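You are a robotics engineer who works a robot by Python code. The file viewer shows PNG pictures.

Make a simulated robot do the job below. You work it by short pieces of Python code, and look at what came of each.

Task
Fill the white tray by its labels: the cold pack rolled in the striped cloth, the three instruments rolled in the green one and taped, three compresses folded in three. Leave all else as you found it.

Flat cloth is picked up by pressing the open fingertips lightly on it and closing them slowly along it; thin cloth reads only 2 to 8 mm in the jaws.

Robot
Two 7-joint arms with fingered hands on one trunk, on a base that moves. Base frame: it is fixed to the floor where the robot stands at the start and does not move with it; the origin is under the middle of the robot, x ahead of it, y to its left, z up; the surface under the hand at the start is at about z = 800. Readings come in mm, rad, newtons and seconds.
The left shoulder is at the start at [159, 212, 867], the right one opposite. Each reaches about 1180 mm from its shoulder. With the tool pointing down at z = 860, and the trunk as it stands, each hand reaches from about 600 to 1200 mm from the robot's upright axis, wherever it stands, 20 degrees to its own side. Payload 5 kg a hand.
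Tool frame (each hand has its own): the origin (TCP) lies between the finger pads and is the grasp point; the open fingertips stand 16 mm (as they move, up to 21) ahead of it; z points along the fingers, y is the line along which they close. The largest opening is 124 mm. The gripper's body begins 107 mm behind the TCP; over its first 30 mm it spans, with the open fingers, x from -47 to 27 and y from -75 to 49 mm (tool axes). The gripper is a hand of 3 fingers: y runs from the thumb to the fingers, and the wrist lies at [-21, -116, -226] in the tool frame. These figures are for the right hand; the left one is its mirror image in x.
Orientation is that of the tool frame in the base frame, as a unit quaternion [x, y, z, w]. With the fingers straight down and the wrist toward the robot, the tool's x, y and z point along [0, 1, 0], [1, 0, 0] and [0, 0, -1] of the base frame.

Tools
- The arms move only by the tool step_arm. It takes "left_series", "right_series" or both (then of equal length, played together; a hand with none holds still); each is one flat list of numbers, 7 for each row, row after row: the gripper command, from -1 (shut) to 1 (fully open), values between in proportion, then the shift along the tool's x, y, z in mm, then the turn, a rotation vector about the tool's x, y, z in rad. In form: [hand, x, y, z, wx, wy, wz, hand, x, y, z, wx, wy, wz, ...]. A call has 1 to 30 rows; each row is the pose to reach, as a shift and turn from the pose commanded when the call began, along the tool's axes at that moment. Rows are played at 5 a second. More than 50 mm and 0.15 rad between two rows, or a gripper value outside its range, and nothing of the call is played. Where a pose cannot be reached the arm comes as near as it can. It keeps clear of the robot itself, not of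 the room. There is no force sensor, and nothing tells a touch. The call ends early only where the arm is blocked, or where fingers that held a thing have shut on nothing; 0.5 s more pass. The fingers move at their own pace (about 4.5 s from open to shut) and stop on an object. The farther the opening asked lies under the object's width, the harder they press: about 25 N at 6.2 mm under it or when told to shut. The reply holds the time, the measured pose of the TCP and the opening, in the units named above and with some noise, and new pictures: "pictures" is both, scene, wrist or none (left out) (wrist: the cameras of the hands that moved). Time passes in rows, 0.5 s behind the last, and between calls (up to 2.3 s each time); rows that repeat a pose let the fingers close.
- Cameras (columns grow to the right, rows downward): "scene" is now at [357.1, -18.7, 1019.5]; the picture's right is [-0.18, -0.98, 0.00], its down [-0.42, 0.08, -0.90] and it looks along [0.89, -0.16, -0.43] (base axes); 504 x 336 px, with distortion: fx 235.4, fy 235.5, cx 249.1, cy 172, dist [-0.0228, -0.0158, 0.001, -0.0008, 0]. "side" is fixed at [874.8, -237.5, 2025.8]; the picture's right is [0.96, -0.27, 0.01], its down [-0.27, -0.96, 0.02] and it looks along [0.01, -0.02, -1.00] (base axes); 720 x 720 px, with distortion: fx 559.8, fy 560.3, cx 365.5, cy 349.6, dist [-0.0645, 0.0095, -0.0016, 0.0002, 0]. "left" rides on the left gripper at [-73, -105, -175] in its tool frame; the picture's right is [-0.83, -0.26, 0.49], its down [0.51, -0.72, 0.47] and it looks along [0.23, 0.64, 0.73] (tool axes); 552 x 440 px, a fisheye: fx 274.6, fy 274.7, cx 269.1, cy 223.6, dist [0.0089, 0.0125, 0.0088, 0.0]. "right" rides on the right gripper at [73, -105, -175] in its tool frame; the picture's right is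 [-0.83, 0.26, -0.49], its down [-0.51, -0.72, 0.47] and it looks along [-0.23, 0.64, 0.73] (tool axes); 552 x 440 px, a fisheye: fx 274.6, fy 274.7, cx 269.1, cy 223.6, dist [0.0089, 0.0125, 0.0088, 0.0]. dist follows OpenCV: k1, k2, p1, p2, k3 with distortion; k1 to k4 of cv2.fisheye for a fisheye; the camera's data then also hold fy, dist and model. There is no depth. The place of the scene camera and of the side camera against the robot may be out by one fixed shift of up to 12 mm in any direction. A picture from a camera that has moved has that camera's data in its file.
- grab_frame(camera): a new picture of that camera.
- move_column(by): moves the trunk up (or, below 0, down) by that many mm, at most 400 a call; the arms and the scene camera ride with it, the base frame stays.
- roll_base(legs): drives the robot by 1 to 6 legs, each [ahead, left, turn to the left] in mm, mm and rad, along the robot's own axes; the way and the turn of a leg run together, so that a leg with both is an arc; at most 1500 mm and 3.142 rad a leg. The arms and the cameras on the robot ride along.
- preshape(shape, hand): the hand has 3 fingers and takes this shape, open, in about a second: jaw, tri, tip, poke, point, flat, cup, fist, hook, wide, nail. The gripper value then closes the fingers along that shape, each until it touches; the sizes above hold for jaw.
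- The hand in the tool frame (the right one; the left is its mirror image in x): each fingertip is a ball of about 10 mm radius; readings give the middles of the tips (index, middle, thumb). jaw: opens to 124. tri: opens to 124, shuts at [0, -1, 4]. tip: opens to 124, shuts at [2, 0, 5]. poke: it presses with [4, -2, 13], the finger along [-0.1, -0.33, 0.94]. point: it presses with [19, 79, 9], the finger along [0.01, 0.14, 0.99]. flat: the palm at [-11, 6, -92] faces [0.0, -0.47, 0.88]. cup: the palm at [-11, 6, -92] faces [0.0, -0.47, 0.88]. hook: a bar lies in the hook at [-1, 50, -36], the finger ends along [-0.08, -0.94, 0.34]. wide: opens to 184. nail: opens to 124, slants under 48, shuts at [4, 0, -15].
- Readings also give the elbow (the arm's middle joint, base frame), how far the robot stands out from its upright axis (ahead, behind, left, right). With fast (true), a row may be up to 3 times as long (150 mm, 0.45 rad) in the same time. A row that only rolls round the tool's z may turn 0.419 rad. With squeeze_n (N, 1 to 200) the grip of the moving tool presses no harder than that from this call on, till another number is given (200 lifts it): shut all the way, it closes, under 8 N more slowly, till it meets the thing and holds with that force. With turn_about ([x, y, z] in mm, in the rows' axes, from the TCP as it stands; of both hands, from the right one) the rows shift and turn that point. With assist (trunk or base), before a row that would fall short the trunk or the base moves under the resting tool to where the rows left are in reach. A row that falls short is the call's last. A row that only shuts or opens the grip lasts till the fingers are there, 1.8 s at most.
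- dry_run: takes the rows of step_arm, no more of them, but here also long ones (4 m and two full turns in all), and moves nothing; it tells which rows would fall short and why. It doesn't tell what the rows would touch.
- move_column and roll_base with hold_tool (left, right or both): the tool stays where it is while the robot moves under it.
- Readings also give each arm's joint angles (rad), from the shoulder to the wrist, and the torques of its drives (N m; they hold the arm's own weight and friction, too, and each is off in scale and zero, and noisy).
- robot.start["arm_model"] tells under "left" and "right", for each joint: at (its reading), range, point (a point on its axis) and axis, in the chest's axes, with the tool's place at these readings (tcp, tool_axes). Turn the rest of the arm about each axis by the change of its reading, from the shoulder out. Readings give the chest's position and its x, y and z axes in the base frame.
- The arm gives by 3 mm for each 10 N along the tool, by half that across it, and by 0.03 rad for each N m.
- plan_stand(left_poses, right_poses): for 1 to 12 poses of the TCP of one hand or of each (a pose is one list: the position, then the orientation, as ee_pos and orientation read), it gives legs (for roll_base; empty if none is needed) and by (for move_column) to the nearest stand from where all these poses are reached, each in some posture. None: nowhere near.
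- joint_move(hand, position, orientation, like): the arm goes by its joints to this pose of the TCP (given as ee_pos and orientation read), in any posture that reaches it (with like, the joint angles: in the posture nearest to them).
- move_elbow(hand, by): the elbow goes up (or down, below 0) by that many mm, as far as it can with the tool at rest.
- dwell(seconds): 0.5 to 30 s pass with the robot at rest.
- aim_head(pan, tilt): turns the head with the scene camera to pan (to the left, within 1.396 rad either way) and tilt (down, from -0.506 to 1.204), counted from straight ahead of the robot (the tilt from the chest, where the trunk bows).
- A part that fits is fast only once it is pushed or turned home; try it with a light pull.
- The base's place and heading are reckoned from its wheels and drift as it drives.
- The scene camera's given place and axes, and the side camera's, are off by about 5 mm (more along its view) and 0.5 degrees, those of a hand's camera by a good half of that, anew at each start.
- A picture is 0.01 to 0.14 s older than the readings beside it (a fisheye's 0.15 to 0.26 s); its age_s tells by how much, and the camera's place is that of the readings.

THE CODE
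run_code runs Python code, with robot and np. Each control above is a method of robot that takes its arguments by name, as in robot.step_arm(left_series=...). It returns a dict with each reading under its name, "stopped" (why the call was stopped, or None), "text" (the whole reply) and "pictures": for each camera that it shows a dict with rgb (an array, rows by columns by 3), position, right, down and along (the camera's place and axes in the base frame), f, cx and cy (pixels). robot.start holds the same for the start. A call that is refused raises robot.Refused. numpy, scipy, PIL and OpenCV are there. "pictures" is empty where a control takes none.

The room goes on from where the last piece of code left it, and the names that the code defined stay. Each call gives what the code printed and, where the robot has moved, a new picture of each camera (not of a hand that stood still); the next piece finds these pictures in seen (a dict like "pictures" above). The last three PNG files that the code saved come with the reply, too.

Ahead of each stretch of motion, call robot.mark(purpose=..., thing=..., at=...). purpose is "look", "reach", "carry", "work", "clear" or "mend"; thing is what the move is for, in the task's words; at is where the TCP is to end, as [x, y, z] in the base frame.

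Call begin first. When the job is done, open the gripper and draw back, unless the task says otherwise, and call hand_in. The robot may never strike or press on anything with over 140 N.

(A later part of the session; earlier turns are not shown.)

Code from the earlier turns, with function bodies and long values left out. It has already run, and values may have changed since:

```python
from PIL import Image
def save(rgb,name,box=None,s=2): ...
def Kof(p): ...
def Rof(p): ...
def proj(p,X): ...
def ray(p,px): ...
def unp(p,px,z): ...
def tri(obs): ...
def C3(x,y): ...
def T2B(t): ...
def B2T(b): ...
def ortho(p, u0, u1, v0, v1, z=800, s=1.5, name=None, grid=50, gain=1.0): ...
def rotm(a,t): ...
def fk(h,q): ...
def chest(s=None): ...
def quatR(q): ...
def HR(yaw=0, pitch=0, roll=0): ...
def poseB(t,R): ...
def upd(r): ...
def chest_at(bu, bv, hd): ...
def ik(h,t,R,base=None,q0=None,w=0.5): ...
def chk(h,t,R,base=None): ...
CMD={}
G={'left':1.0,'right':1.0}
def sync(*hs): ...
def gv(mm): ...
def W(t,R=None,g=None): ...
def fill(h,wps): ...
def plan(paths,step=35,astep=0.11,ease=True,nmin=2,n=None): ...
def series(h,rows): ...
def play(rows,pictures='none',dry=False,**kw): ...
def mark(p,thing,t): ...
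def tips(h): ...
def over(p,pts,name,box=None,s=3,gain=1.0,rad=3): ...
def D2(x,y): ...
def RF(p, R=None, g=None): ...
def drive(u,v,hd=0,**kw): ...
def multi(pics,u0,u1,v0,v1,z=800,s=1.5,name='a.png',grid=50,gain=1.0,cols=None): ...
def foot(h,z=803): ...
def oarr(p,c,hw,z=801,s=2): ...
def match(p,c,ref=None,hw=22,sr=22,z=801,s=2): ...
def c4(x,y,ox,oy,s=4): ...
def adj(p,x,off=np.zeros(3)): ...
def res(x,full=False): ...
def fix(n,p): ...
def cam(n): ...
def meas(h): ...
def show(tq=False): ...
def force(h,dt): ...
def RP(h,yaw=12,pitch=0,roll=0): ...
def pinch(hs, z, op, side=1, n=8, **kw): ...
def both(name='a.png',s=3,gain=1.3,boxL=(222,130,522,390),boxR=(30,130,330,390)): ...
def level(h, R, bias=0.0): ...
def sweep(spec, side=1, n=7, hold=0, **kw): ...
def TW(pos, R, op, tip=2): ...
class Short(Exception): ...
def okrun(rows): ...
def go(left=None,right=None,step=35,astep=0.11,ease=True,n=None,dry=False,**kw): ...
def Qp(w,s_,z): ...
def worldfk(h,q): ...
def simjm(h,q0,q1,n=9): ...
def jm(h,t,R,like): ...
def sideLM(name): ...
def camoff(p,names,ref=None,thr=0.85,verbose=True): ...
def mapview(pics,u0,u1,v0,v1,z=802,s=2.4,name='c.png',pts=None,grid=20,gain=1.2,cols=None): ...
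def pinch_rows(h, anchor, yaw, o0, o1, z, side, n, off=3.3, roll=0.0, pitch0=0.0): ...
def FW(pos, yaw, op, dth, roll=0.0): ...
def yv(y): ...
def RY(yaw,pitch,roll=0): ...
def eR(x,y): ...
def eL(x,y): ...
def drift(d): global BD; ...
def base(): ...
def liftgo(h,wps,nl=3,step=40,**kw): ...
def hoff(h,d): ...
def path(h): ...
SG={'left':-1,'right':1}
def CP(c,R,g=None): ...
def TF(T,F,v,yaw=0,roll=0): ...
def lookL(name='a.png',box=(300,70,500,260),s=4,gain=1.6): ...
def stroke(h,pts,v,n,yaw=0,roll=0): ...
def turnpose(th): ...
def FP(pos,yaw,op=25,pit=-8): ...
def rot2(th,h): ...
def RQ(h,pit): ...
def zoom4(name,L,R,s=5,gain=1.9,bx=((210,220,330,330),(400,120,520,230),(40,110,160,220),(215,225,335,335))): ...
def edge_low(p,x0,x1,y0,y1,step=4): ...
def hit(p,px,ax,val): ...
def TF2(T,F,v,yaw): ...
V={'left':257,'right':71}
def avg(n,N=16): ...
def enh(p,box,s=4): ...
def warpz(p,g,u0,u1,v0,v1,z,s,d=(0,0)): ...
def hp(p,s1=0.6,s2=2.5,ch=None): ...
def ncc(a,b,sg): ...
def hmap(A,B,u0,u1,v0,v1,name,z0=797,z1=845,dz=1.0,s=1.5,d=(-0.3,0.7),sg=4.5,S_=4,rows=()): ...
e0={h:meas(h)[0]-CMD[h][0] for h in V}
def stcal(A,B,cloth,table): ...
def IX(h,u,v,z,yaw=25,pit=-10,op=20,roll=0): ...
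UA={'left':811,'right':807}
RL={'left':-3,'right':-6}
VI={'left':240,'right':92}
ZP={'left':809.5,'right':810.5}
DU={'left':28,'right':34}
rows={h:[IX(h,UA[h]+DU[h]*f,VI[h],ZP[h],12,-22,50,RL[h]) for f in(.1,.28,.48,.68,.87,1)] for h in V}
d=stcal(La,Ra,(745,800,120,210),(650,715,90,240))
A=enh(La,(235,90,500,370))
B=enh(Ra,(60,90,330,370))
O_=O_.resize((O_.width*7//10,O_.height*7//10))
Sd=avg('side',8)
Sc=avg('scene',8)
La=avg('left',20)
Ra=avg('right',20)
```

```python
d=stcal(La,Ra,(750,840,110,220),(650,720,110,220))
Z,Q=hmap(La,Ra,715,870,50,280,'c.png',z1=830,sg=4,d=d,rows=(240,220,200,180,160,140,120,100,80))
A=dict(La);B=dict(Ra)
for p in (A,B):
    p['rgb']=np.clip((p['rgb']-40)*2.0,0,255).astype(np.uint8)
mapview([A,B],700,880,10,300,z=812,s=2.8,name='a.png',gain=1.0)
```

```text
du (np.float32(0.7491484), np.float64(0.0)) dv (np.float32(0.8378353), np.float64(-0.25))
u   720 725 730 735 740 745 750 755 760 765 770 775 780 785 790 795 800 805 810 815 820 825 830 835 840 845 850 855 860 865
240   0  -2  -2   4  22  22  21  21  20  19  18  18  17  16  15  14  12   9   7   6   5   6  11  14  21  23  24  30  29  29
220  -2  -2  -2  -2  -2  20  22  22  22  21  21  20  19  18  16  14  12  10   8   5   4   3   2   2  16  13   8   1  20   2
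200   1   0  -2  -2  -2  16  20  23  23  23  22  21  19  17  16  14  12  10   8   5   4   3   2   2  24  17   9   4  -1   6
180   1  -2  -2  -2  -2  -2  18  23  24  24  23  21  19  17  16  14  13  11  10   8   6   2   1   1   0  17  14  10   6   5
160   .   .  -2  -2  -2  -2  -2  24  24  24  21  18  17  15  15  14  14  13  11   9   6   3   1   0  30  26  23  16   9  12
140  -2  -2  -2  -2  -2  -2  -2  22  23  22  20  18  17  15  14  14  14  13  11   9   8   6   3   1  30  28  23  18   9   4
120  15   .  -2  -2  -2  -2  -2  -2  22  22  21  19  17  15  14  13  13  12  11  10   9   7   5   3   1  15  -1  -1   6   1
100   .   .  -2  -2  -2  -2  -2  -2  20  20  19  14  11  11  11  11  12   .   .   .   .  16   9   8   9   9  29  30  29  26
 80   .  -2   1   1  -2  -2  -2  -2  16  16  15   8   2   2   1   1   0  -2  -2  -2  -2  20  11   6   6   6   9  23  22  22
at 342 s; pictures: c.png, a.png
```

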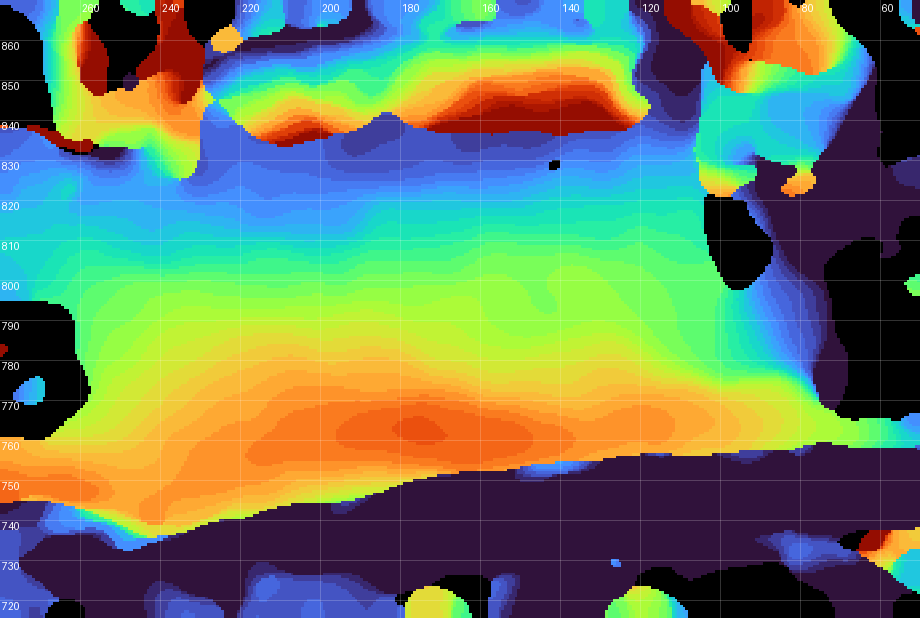

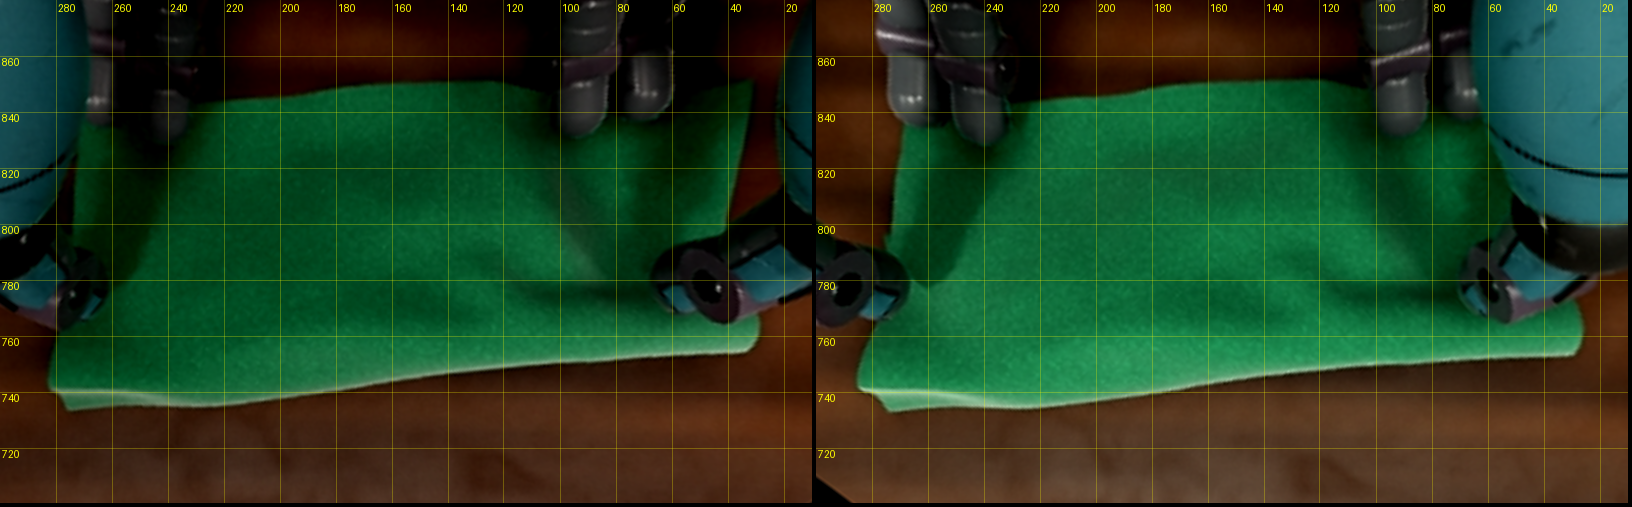

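```python
p,R_=CMD['left']
mark('work','green cloth',p+[25,0,0])
go(left=[W(p+[25,0,-0.5],R_)],n=4)
show()
La=avg('left',20);Ra=avg('right',20)
d=stcal(La,Ra,(765,840,110,220),(650,720,110,220))
Z,Q=hmap(La,Ra,725,885,50,280,'c.png',z1=830,sg=4,d=d,rows=(240,220,200,180,160,140,120,100,80))
A=dict(La);B=dict(Ra)
for p in (A,B):
    p['rgb']=np.clip((p['rgb']-30)*1.8,0,255).astype(np.uint8)
mapview([A,B],700,900,10,300,z=812,s=2.8,name='a.png',gain=1.0)
```

```text
left [835.9 254.2 829.6] cmd-err [-0.4 -1.   3.6] open 49.8 tips [[-8.7, 33.4, 5.1], [16.8, 35.1, 4.8], [0.0, -35.6, 3.6]] 
right [812.7  77.7 832.9] cmd-err [-0.8  0.7  5. ] open 50.5 tips [[8.2, 35.4, 5.8], [-15.5, 34.9, 3.7], [0.3, -35.4, 4.0]] 
t 342.8 base [ 49.8 164.1  -0.3] stopped None
du (np.float32(0.8046667), np.float64(-1.5)) dv (np.float32(0.8767653), np.float64(0.0))
u   730 735 740 745 750 755 760 765 770 775 780 785 790 795 800 805 810 815 820 825 830 835 840 845 850 855 860 865 870 875 880
240  -2   3   6   7  10  15  16  17  17  16  15  15  14  13  13  12  10   8   7   6   5   5   4   2  12  10  10  11  24  30  29
220  -2   4   7   7   8  16  19  19  19  19  18  18  17  16  15  14  13  11  10   9   8   6   6   5   5   4   3   3   3   3   1
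200   0   2   6   6   7   7  17  19  20  20  20  20  19  17  15  14  12  11  10  10  10  11  12  12  11   8   4   3   4   4   4
180   1   2   4   5   6   6  16  18  19  20  21  20  19  15  14  13  12  13  15  18  18  17  16  14   3   1   1   1   3   3   1
160  -2  -2   1   6   6   6   5  18  20  21  21  20  15  14  14  16  21  22  22  21   9   6   4   2   1   0   0   2   5   4   3
140  -2  -2  -2   4   7   7   8   9  20  19  18  16  16  17  23  26  26  23  13  11   9   7   5   4   3   2   2   1   8  15   9
120   1   1   2   3  12  13  14  15  17  17  18  26  28  28  24  13  11  11  10  10   9   8   8  29  23  18  11   7   4   1   1
100  -2  -1  -1   2   8   9   9  11  22  25  27  27  24  18  15  10   8   8  29  19   5   5  11  10  30  -2   .   .   .   .   .
 80   2  -2  -2   1   8  10  10  10  22  23  21  19  17  14   8   3   0   0   1   2   4  10  10   9  12  26  25  26   .   .   .
at 343 s; pictures: scene, left, side, c.png, a.png
```

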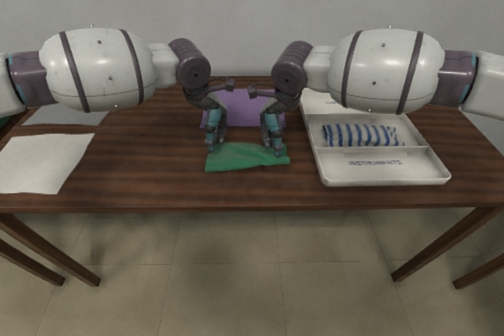

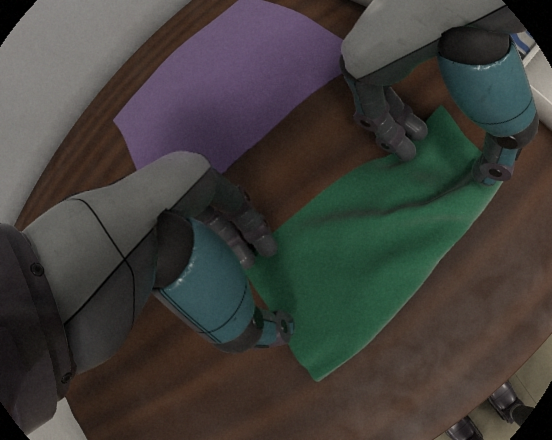

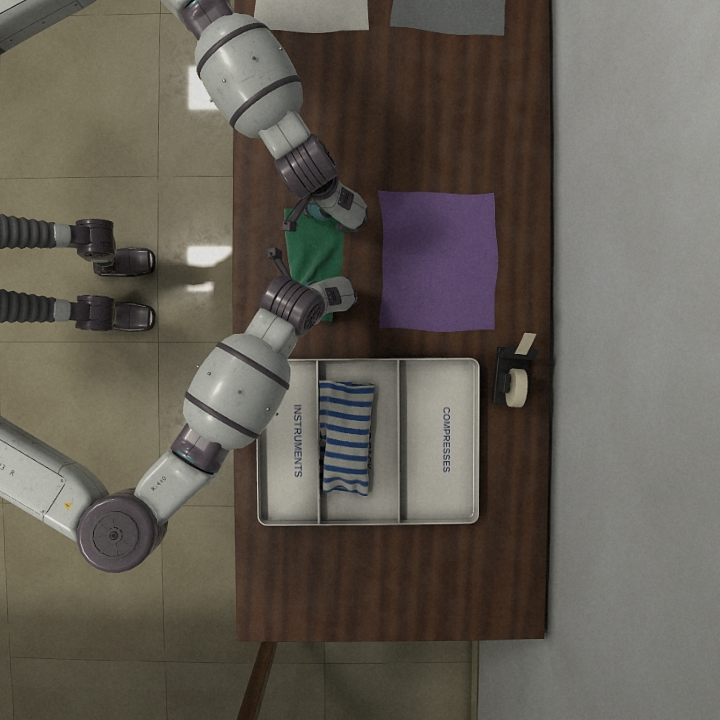

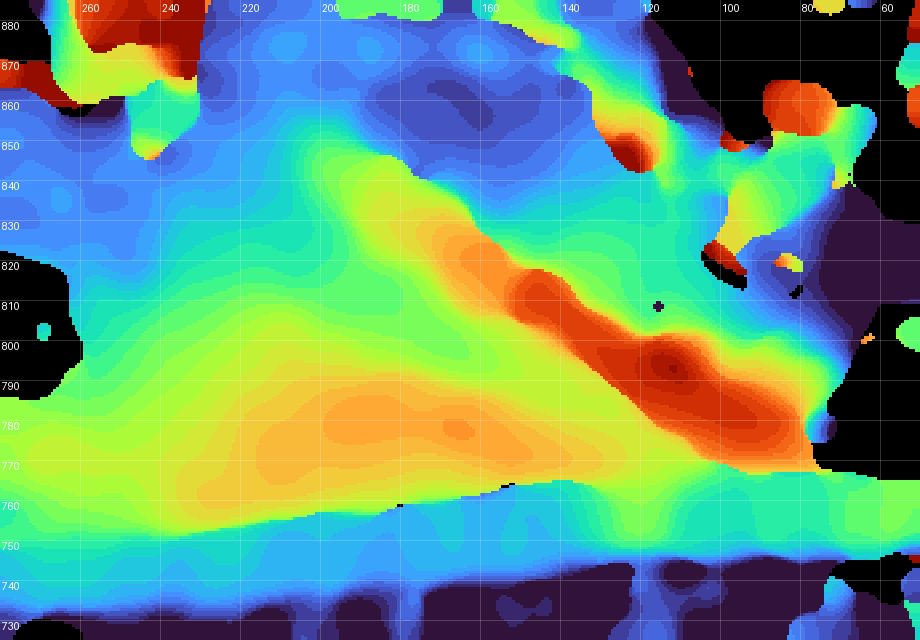

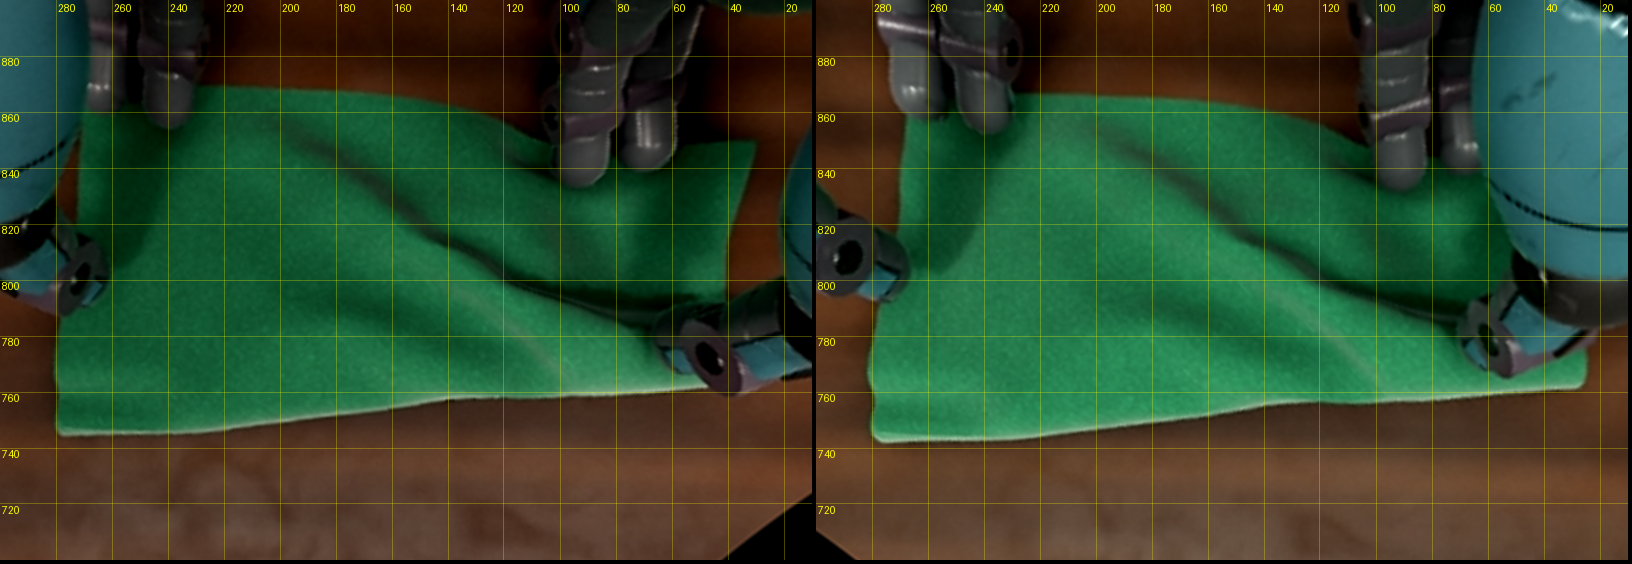

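```python
p,R_=CMD['right'];g=G['right']
mark('work','green cloth',p+[14,0,5])
play({'right':[(p+[0,0,4.2],R_,g),(p+[4,0,4.8],R_,g),(p+[9,-1,4.8],R_,g),(p+[14,-2,4.5],R_,g)]})
show();print(tips('right'))
La=avg('left',12);Ra=avg('right',12)
A=dict(La);B=dict(Ra)
for p in (A,B):
    p['rgb']=np.clip((p['rgb']-25)*1.8,0,255).astype(np.uint8)
mapview([A,B],700,900,10,300,z=805,s=2.8,name='a.png',gain=1.0)
```

```text
left [836.3 254.6 829.4] cmd-err [-0.  -0.6  3.4] open 50.2 tips [[-9.8, 34.8, 4.6], [14.9, 34.7, 4.5], [0.0, -35.6, 3.6]] 
right [825.8  76.1 834.7] cmd-err [-1.6  1.   2.3] open 50.5 tips [[9.2, 36.5, 6.1], [-15.5, 34.9, 3.7], [0.3, -35.4, 4.0]] 
t 344.2 base [ 49.9 164.1  -0.3] stopped None
[[854.6  92.1 815.6]
 [859.7  67.9 818.8]
 [792.2  68.6 843.9]]
at 344 s; pictures: scene, right, side, a.png
```

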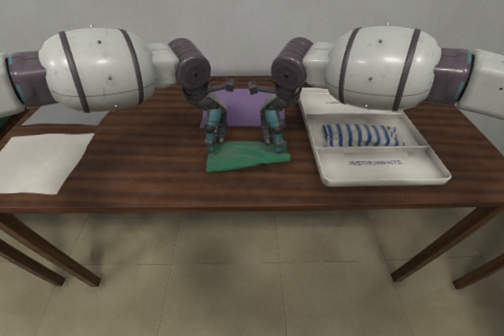

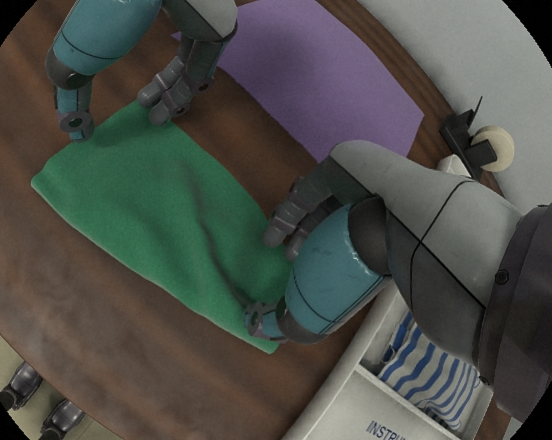

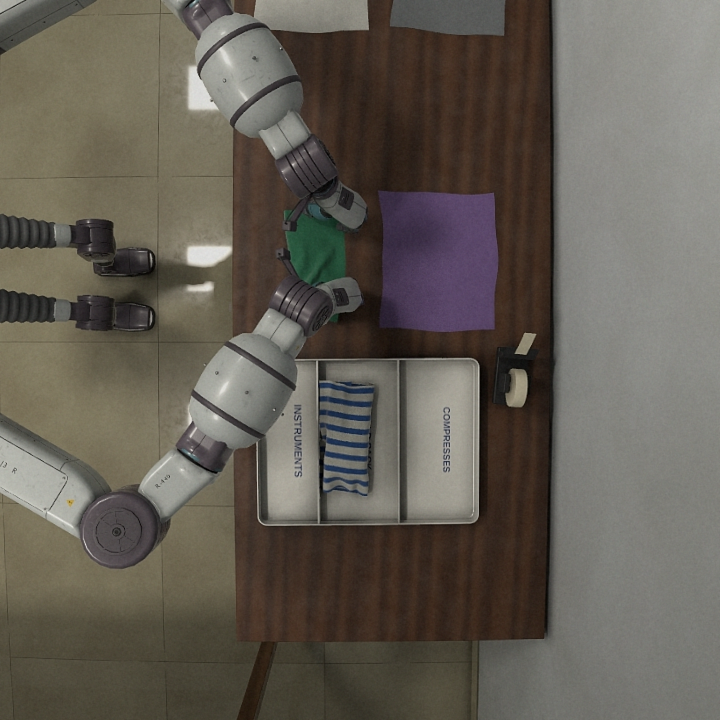

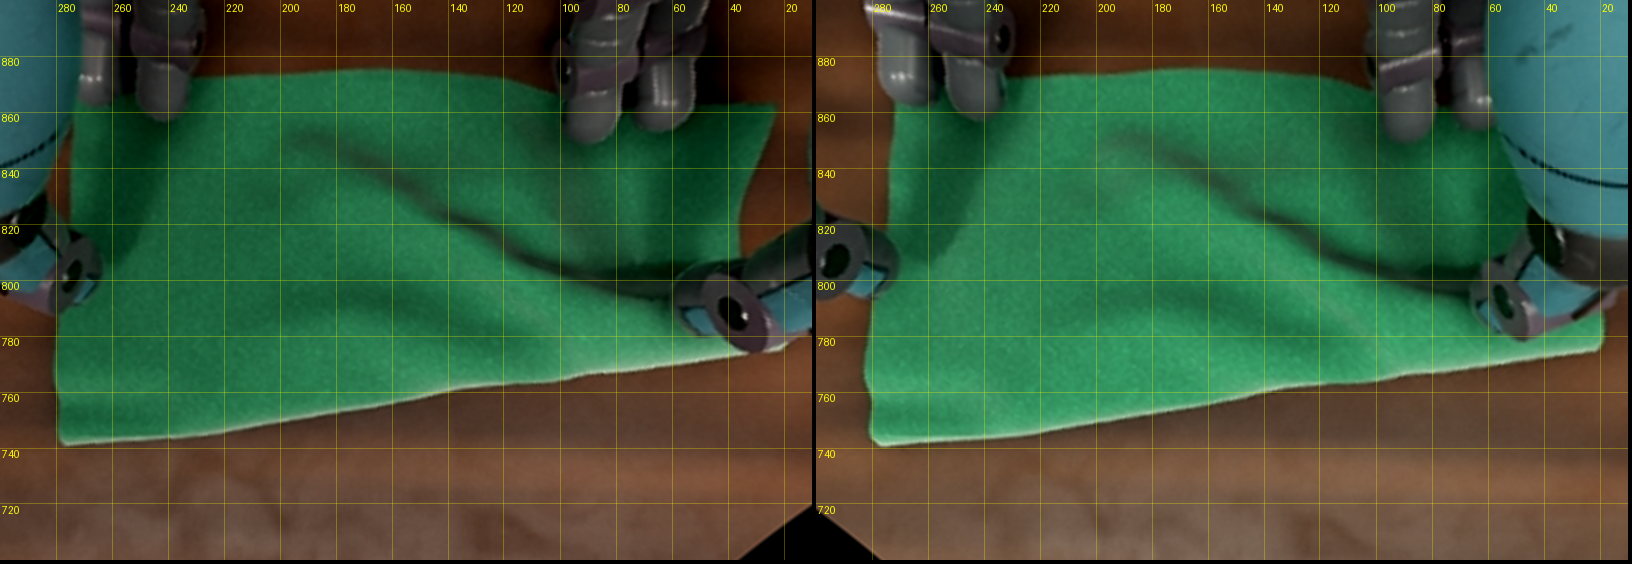

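```python
p,R_=CMD['right'];g=G['right']
mark('clear','green cloth',p+[0,-6,28])
play({'right':[(p+[0,0,6],R_,g),(p+[0,-2,16],R_,g),(p+[0,-6,28],R_,g)]})
show();print(tips('right'))
La=avg('left',20);Ra=avg('right',20)
d=stcal(La,Ra,(775,850,110,220),(660,730,110,220))
Z,Q=hmap(La,Ra,735,895,20,280,'c.png',z1=830,sg=4,d=d,rows=(240,220,200,180,160,140,120,100,80,60,45))
A=dict(La);B=dict(Ra)
for p in (A,B):
    p['rgb']=np.clip((p['rgb']-25)*1.8,0,255).astype(np.uint8)
mapview([A,B],700,900,0,300,z=805,s=2.7,name='a.png',gain=1.0)
```

```text
left [836.8 254.2 829.6] cmd-err [ 0.4 -1.   3.6] open 49.8 tips [[-8.7, 34.2, 4.9], [15.3, 35.2, 4.5], [0.0, -35.6, 3.6]] 
right [826.5  69.  861. ] cmd-err [-0.9 -0.   0.6] open 50.9 tips [[8.7, 35.6, 5.8], [-15.5, 34.9, 3.7], [0.3, -35.4, 4.0]] 
t 345.9 base [ 49.8 164.1  -0.3] stopped None
[[854.7  84.3 842.4]
 [860.4  60.8 845.1]
 [792.9  61.6 870.3]]
du (np.float32(0.8052743), np.float64(-0.5)) dv (np.float32(0.90518844), np.float64(-0.5))
u   740 745 750 755 760 765 770 775 780 785 790 795 800 805 810 815 820 825 830 835 840 845 850 855 860 865 870 875 880 885 890
240   5   8  12  14  15  16  16  15  14  14  13  12  11  11   9   7   5   5   4   4   2  25  17  10  10  13  18  24  30  30  30
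220   4   6   7  16  18  18  19  18  18  17  15  15  14  13  12  10   9   8   6   4   3   2   1   0   0   0   1  -1  -2  -2  16
200   1   4   5   8  16  18  19  20  20  19  18  16  14  13  12  11  10   9   7   5   4   4   2   0  -1  -1  -1   0  -2  -2  -2
180   0   2   4   4  14  17  18  19  20  20  19  16  14  13  12  11  12  13  13  12  10   7   1   0  -1  -1   0   1   0  -2  -2
160  -2   1   4   5   6  15  18  20  21  20  18  15  13  13  14  15  17  17  16  11   4   2   0  -1  -2  30  -2  -1  -2  -2  -2
140  -1  -1   2   4   5   5  19  20  20  18  16  15  17  18  21  21  17  11  10   8   5   3   1  -1  -2  -2  -2  -2  -2  -2  -2
120  -2  -2   0   7   8  10  17  18  18  18  24  25  26  26  25  13  11  10  10   9   8   6   3   1   0   0   0  -2  -2  -2  11
100  -2  -2  -2   2   4   5   5   .  25  27  28  27  23  13  10   9   8   7   7   6   4   3   1   0  -1  -2  -2  -2  -2  -2  17
 80  -2   0   0   0   2   3   7   9  25  26  22  13  12   0   1   1   0  -1  -2  -2  -2  -1  -2  30  27   .   .   .   .   .   .
 60  -2   3   1  -1   3   6   6   7   8   8   9   8   3   2   1  -2  -2  -2  -2  -2  -2  -1   0   .   .   .   .   .   .   .   .
 45   1   1  -2   0   2   5   6   6   5   .   .   .   .   .  -2  -2  -2  -2  -1   0   1   0   5   .   .   .   .   .   .   .   .
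at 346 s; pictures: scene, right, side, c.png, a.png
```

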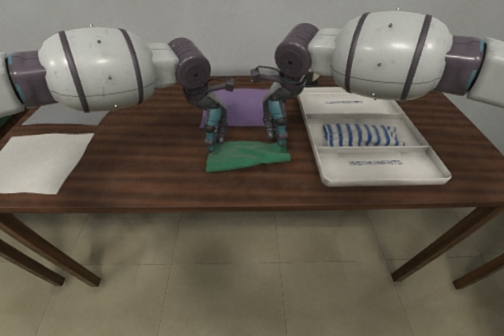

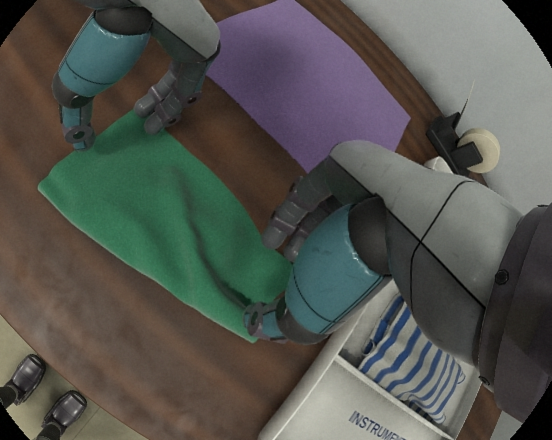

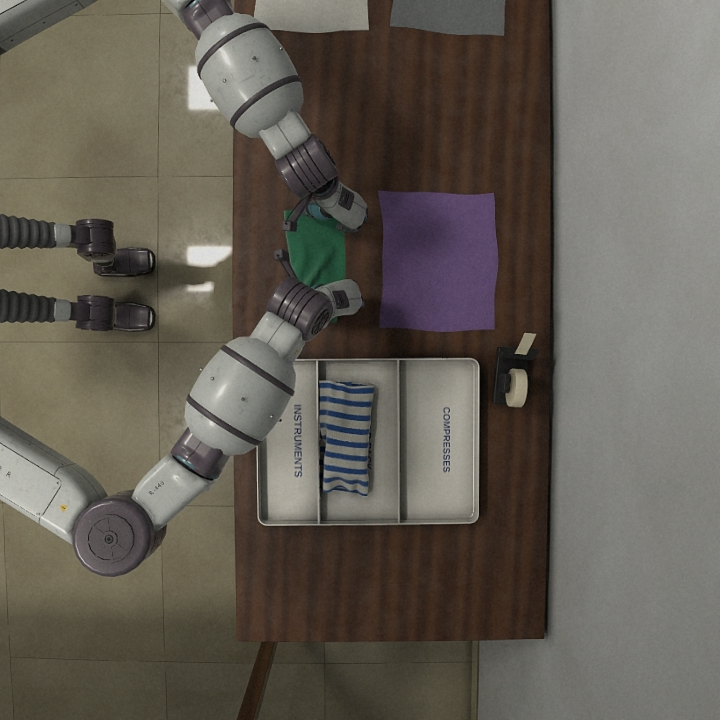

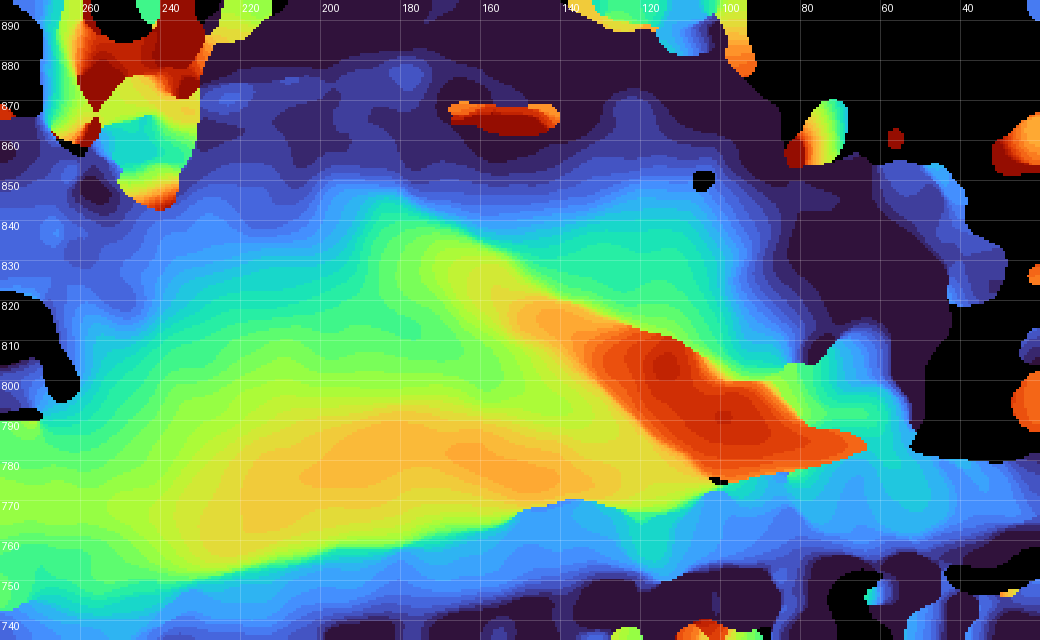

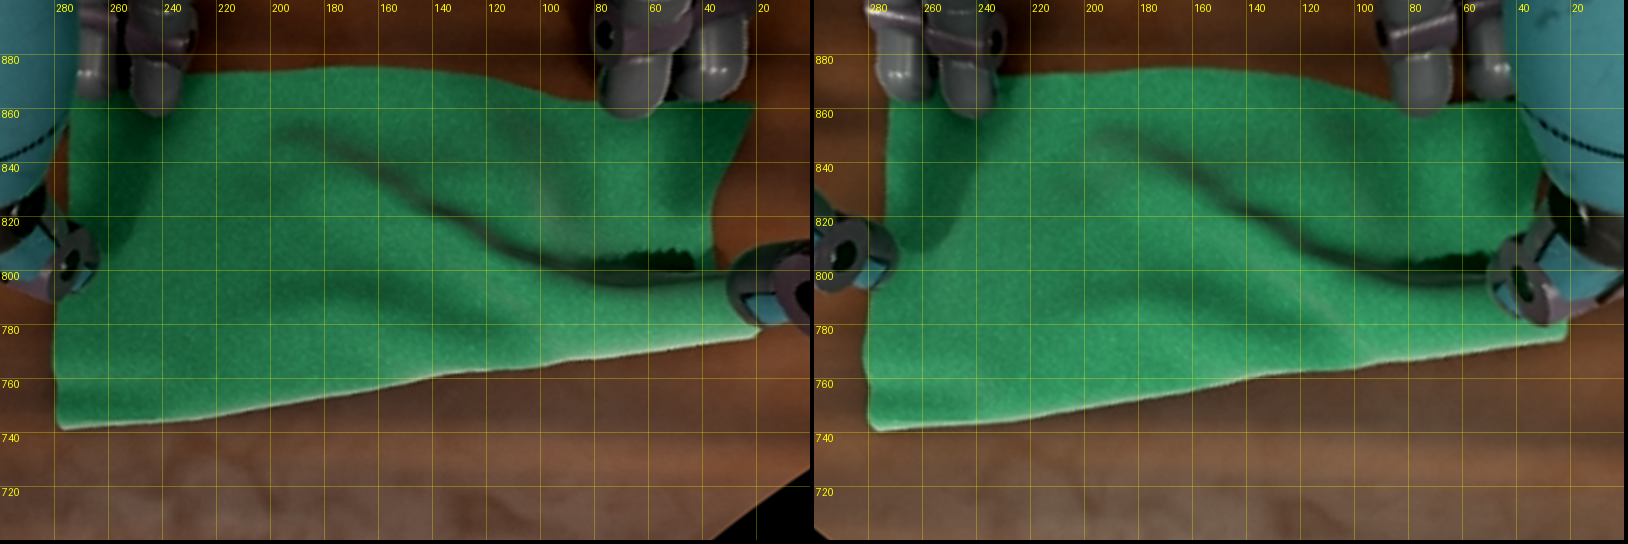

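```python
Sc=avg('scene',16);Sd=avg('side',16)
def crop(p,box,s,gain=1.8,off=15):
    im=Image.fromarray(np.clip((p['rgb']-off)*gain,0,255).astype(np.uint8)).crop(box);return im.resize((int(im.width*s),int(im.height*s)),Image.BICUBIC)
def sheet(ims,name):
    O=Image.new('RGB',(sum(i.width for i in ims),max(i.height for i in ims)));x=0
    for i in ims: O.paste(i,(x,0));x+=i.width
    O.save(name)
sheet([crop(La,(370,60,540,230),5,2.2),crop(Ra,(170,210,320,360),5.6,2.2)],'a.png')
sheet([crop(Sc,(195,120,305,185),12,1.9)],'b.png')
```

```text
at 346 s; pictures: a.png, b.png
```

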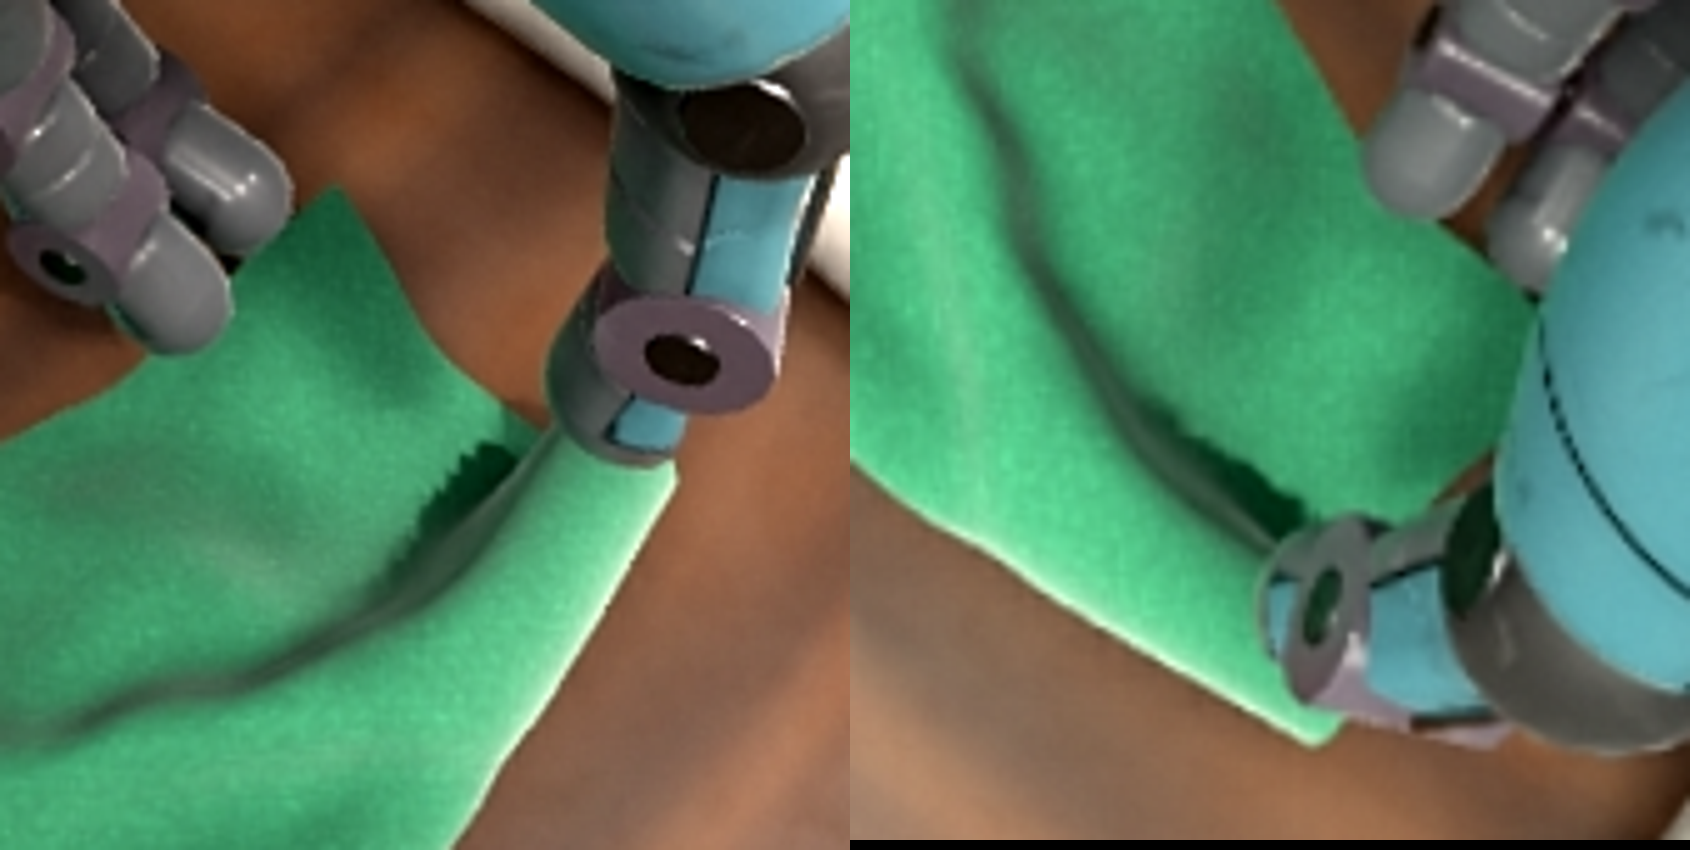

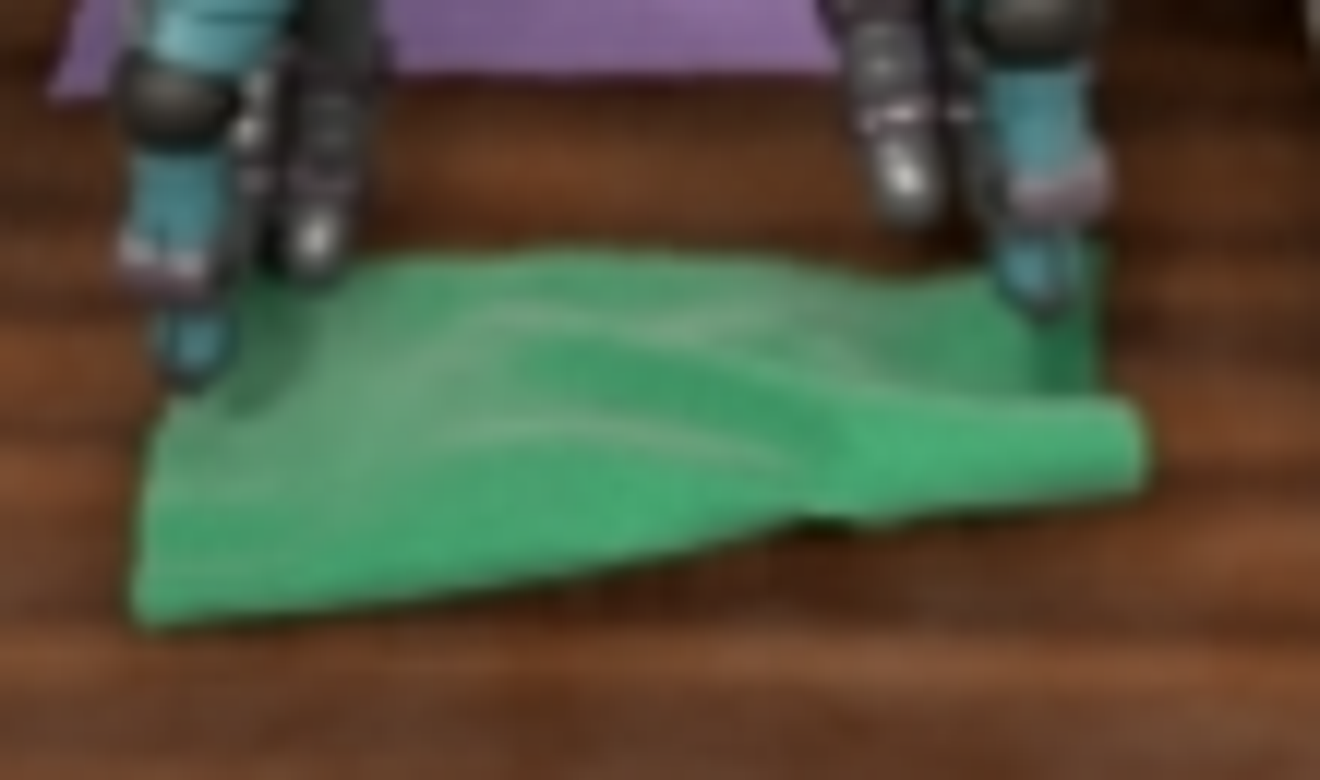

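```python
Z,Q=hmap(La,Ra,715,905,20,280,'c.png',z0=788,z1=830,dz=0.5,sg=4,d=d,rows=())
us=np.arange(720,900,5);print('u  ',' '.join('%3d'%u for u in us))
for v in (260,240,220,200,180,160,140,120,110,100,90,80,70,60,50):
    print('%3d'%v,' '.join(('%3d'%round(Z[int((905-u)*1.5),int((280-v)*1.5)]-799) if Q[int((905-u)*1.5),int((280-v)*1.5)]>.45 else '  .') for u in us))
```

```text
u   720 725 730 735 740 745 750 755 760 765 770 775 780 785 790 795 800 805 810 815 820 825 830 835 840 845 850 855 860 865 870 875 880 885 890 895 900
u   720 725 730 735 740 745 750 755 760 765 770 775 780 785 790 795 800 805 810 815 820 825 830 835 840 845 850 855 860 865 870 875 880 885 890 895
260  -4  -4  -2   4   6   9  11  11  12  14  14  13  12  11  10   8   .   4   4   4   3   2   1   2   1  -1  -2   .  28  18  15  30  24  23  22  30
240  -1  -4  -4  -2   5   8  12  14  16  16  16  14  14  14  13  12  12  10  10   7   6   5   4   4   2  26  16  10  10  13  18  24  30  30  30  30
220  -8  -4  -2   2   4   6   8  16  18  18  18  18  18  17  16  15  14  12  12  10   9   8   6   4   2   2   2   0   0   0   2   0  -6 -11  16   1
200   0  -2  -3  -3   1   4   5   8  16  18  19  20  20  19  18  16  14  13  12  11  10   8   7   6   4   4   2   0   0   0   0   0  -4  -8 -11 -11
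180 -11 -10  -2   0   0   2   4   4  14  17  18  19  20  20  20  16  14  12  12  12  12  12  12  12  10   8   1   0   0   0   0   1   0  -3  -4 -10
160   0  -1  -2  -3  -4   0   4   5   6  14  18  20  21  20  18  14  13  13  14  16  17  17  16  10   4   2   0  -2  -2  30  -2  -2  -2  -6  -5  -4
140  -3  -4  -2  -2  -1   0   2   4   5   6  19  20  20  18  16  16  16  18  21  22  16  12  10   8   6   2   0   0  -2  -2  -2  -2  -4  -8 -11 -11
120  14  -8  -6  -4 -11 -11   0   7   8  10  16  18  18  18  24  26  26  26  26  14  11  10  10   9   8   6   3   0   0   0   0  -3  -9 -11 -11   2
110  14  -5  -4  -4  -8  -8  -8   6   6   6  14  18  20  26  26  27  27  27  14  12  11  10  10   9   8   6   3   0   0  -2  -3  -6 -11 -11   4   2
100 -10  -8  -5  -2  -2  -2  -2   2   4   4   4   .  26  26  28  27  23  12  10   9   8   7   7   6   4   3   2   0  -1  -3  -6  -8 -11  -5 -10  -2
 90  -8  -6  -6 -11 -11 -10  -6   2   4   4   6   7  25  26  26  26  14   9   6   4   2   1   1   2   1   0  -2  -2  -4  -6 -11 -11   .   .   .   .
 80  -6  -6  -4  -4  -2   0   0   0   2   4   6   9  24  26  22  13  12   0   1   0   0  -2  -2  -2  -2  -1  -2  30  28   .   .   .   .   .   .   .
 70  -6  -5  -3  -3 -11   .  -8  -4   4   5   6   6   6  24  10  10   7   6   4  -2  -2  -2  -2  -2  -2  -2  -2  -2  10  10   .   .   .   .   .   .
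 60 -11  -9  -9  -9 -11   2   .  -1   4   6   6   6   8   8  10   8   3   2   1  -2  -3  -3  -3  -2  -2  -1   0   .   .   .   .   .   .   .   .   .
 50 -11  -8   6   7   5  -6  -6 -11   4   6   7   7   6   .  -6  -4 -11 -11  -7  -4  -4  -4  -3  -2   0   0   1   .   .   .   .   .   .   .   .   .
at 346 s; pictures: c.png
```

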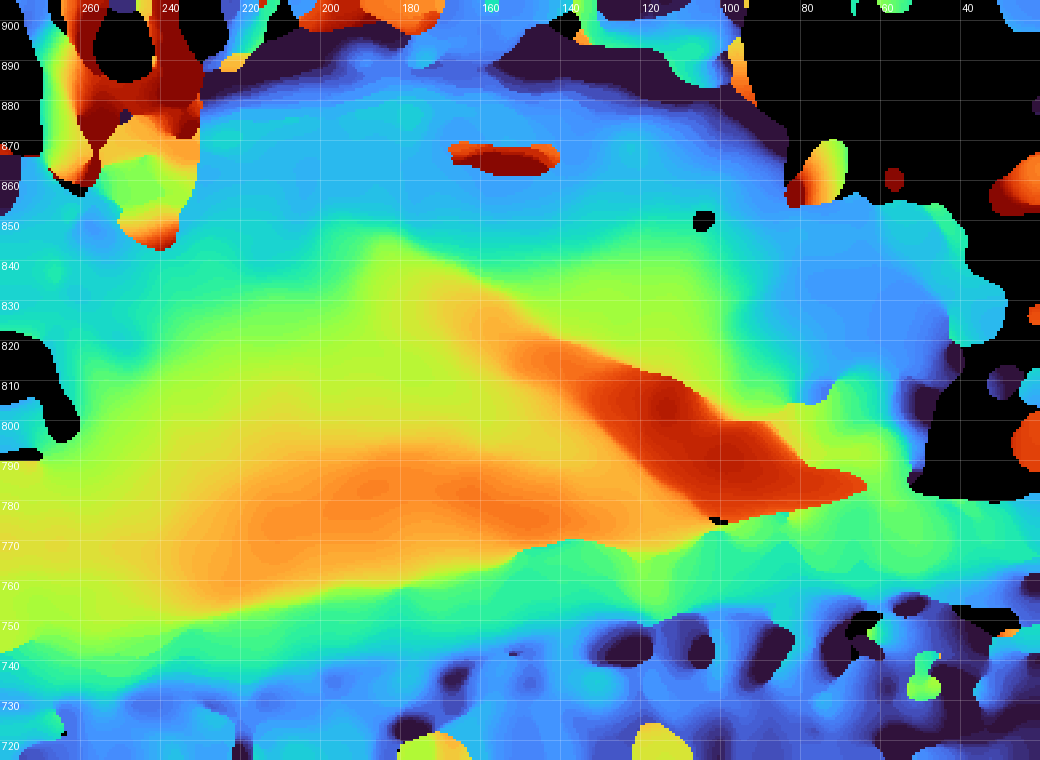

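```python
def IH(h,u,v,z,yaw=25,pit=-25,op=30,roll=0):
    s=SG[h];R_=HR(s*yaw,pit,0)
    R_=rotm(R_[:,1]*[1,1,0]/np.linalg.norm(R_[:2,1]),np.radians(roll*s))@R_
    t=np.array([8.5*s,op/2+9.5,5.]);return W(np.array([u,v,z])-R_@t,R_,gv(op))
for ro in (-5,0,5):
    w=IH('right',867,124,811,28,-28,34,ro)
    print(ro,w[0],(np.array([[8.5,26.5,5],[-16,26.5,5],[0,-27,3.6],[73,-105,-175]])@w[1].T+w[0]).round(1).tolist())
print(B2T(La['position']))
```

```text
-5 [851.7 107.9 828.5] [[867.0, 124.0, 811.0], [878.5, 102.5, 813.1], [828.8, 96.7, 838.0], [799.9, 182.9, 1025.2]]
0 [852.4 106.6 827.9] [[867.0, 124.0, 811.0], [878.5, 102.4, 811.0], [829.9, 94.6, 837.4], [808.8, 166.1, 1031.7]]
5 [853.1 105.3 827.1] [[867.0, 124.0, 811.0], [878.5, 102.5, 808.9], [830.9, 92.6, 836.5], [818.0, 148.9, 1036.4]]
[ 789.5  194.6 1035.6]
at 346 s; pictures: none, as the robot has not moved
```

```python
a=dict(yaw=36,pit=-20,op=26,roll=-1)
w0=IH('right',867,124,826,**a);w1=IH('right',867,124,810.5,**a);w2=IH('right',884,121,810.5,**a)
print((np.array([[8.5,22.5,5],[-16,22.5,5],[0,-23,3.6],[73,-105,-175]])@w1[1].T+w1[0]).round(1).tolist())
mark('reach','green cloth',w1[0])
go(right=[IH('right',866,118,836,yaw=32,pit=-21,op=32,roll=-1),w0,w1],step=14)
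show();print(tips('right'))
mark('work','green cloth',w2[0])
go(right=[w2],n=4)
show();print(tips('right'))
La=avg('left',16);Ra=avg('right',16)
A=dict(La);B=dict(Ra)
for p in (A,B):
    p['rgb']=np.clip((p['rgb']-25)*1.8,0,255).astype(np.uint8)
mapview([A,B],700,920,0,300,z=805,s=2.7,name='a.png',gain=1.0)
```

```text
[[867.0, 124.0, 810.5], [881.4, 104.2, 810.9], [837.6, 92.5, 827.5], [779.8, 144.9, 1022.1]]
left [836.6 254.2 829.2] cmd-err [ 0.2 -1.   3.2] open 50.5 tips [[-7.8, 34.8, 5.1], [14.9, 35.4, 4.6], [0.0, -35.6, 3.6]] 
right [855.8 105.6 823.2] cmd-err [-0.3 -0.3  0.2] open 25.8 tips [[8.0, 13.9, 2.6], [-14.6, 20.4, 2.9], [-0.1, -14.3, 1.3]] 
t 347.8 base [ 49.8 164.1  -0.3] stopped None
[[861.1 119.1 815.9]
 [879.2 104.3 813.9]
 [844.6  97.4 826.9]]
left [836.1 254.3 829.8] cmd-err [-0.2 -1.   3.8] open 49.8 tips [[-7.8, 34.8, 5.1], [14.9, 35.4, 4.6], [0.0, -35.6, 3.6]] 
right [872.2 103.6 826.5] cmd-err [-0.9  0.7  3.5] open 27.0 tips [[8.9, 22.4, 4.4], [-15.0, 23.2, 5.8], [0.2, -23.8, 4.4]] 
t 349.1 base [ 49.8 164.1  -0.3] stopped None
[[883.  122.1 814.7]
 [897.3 102.9 813.5]
 [852.7  89.8 830.4]]
at 349 s; pictures: scene, right, side, a.png
```

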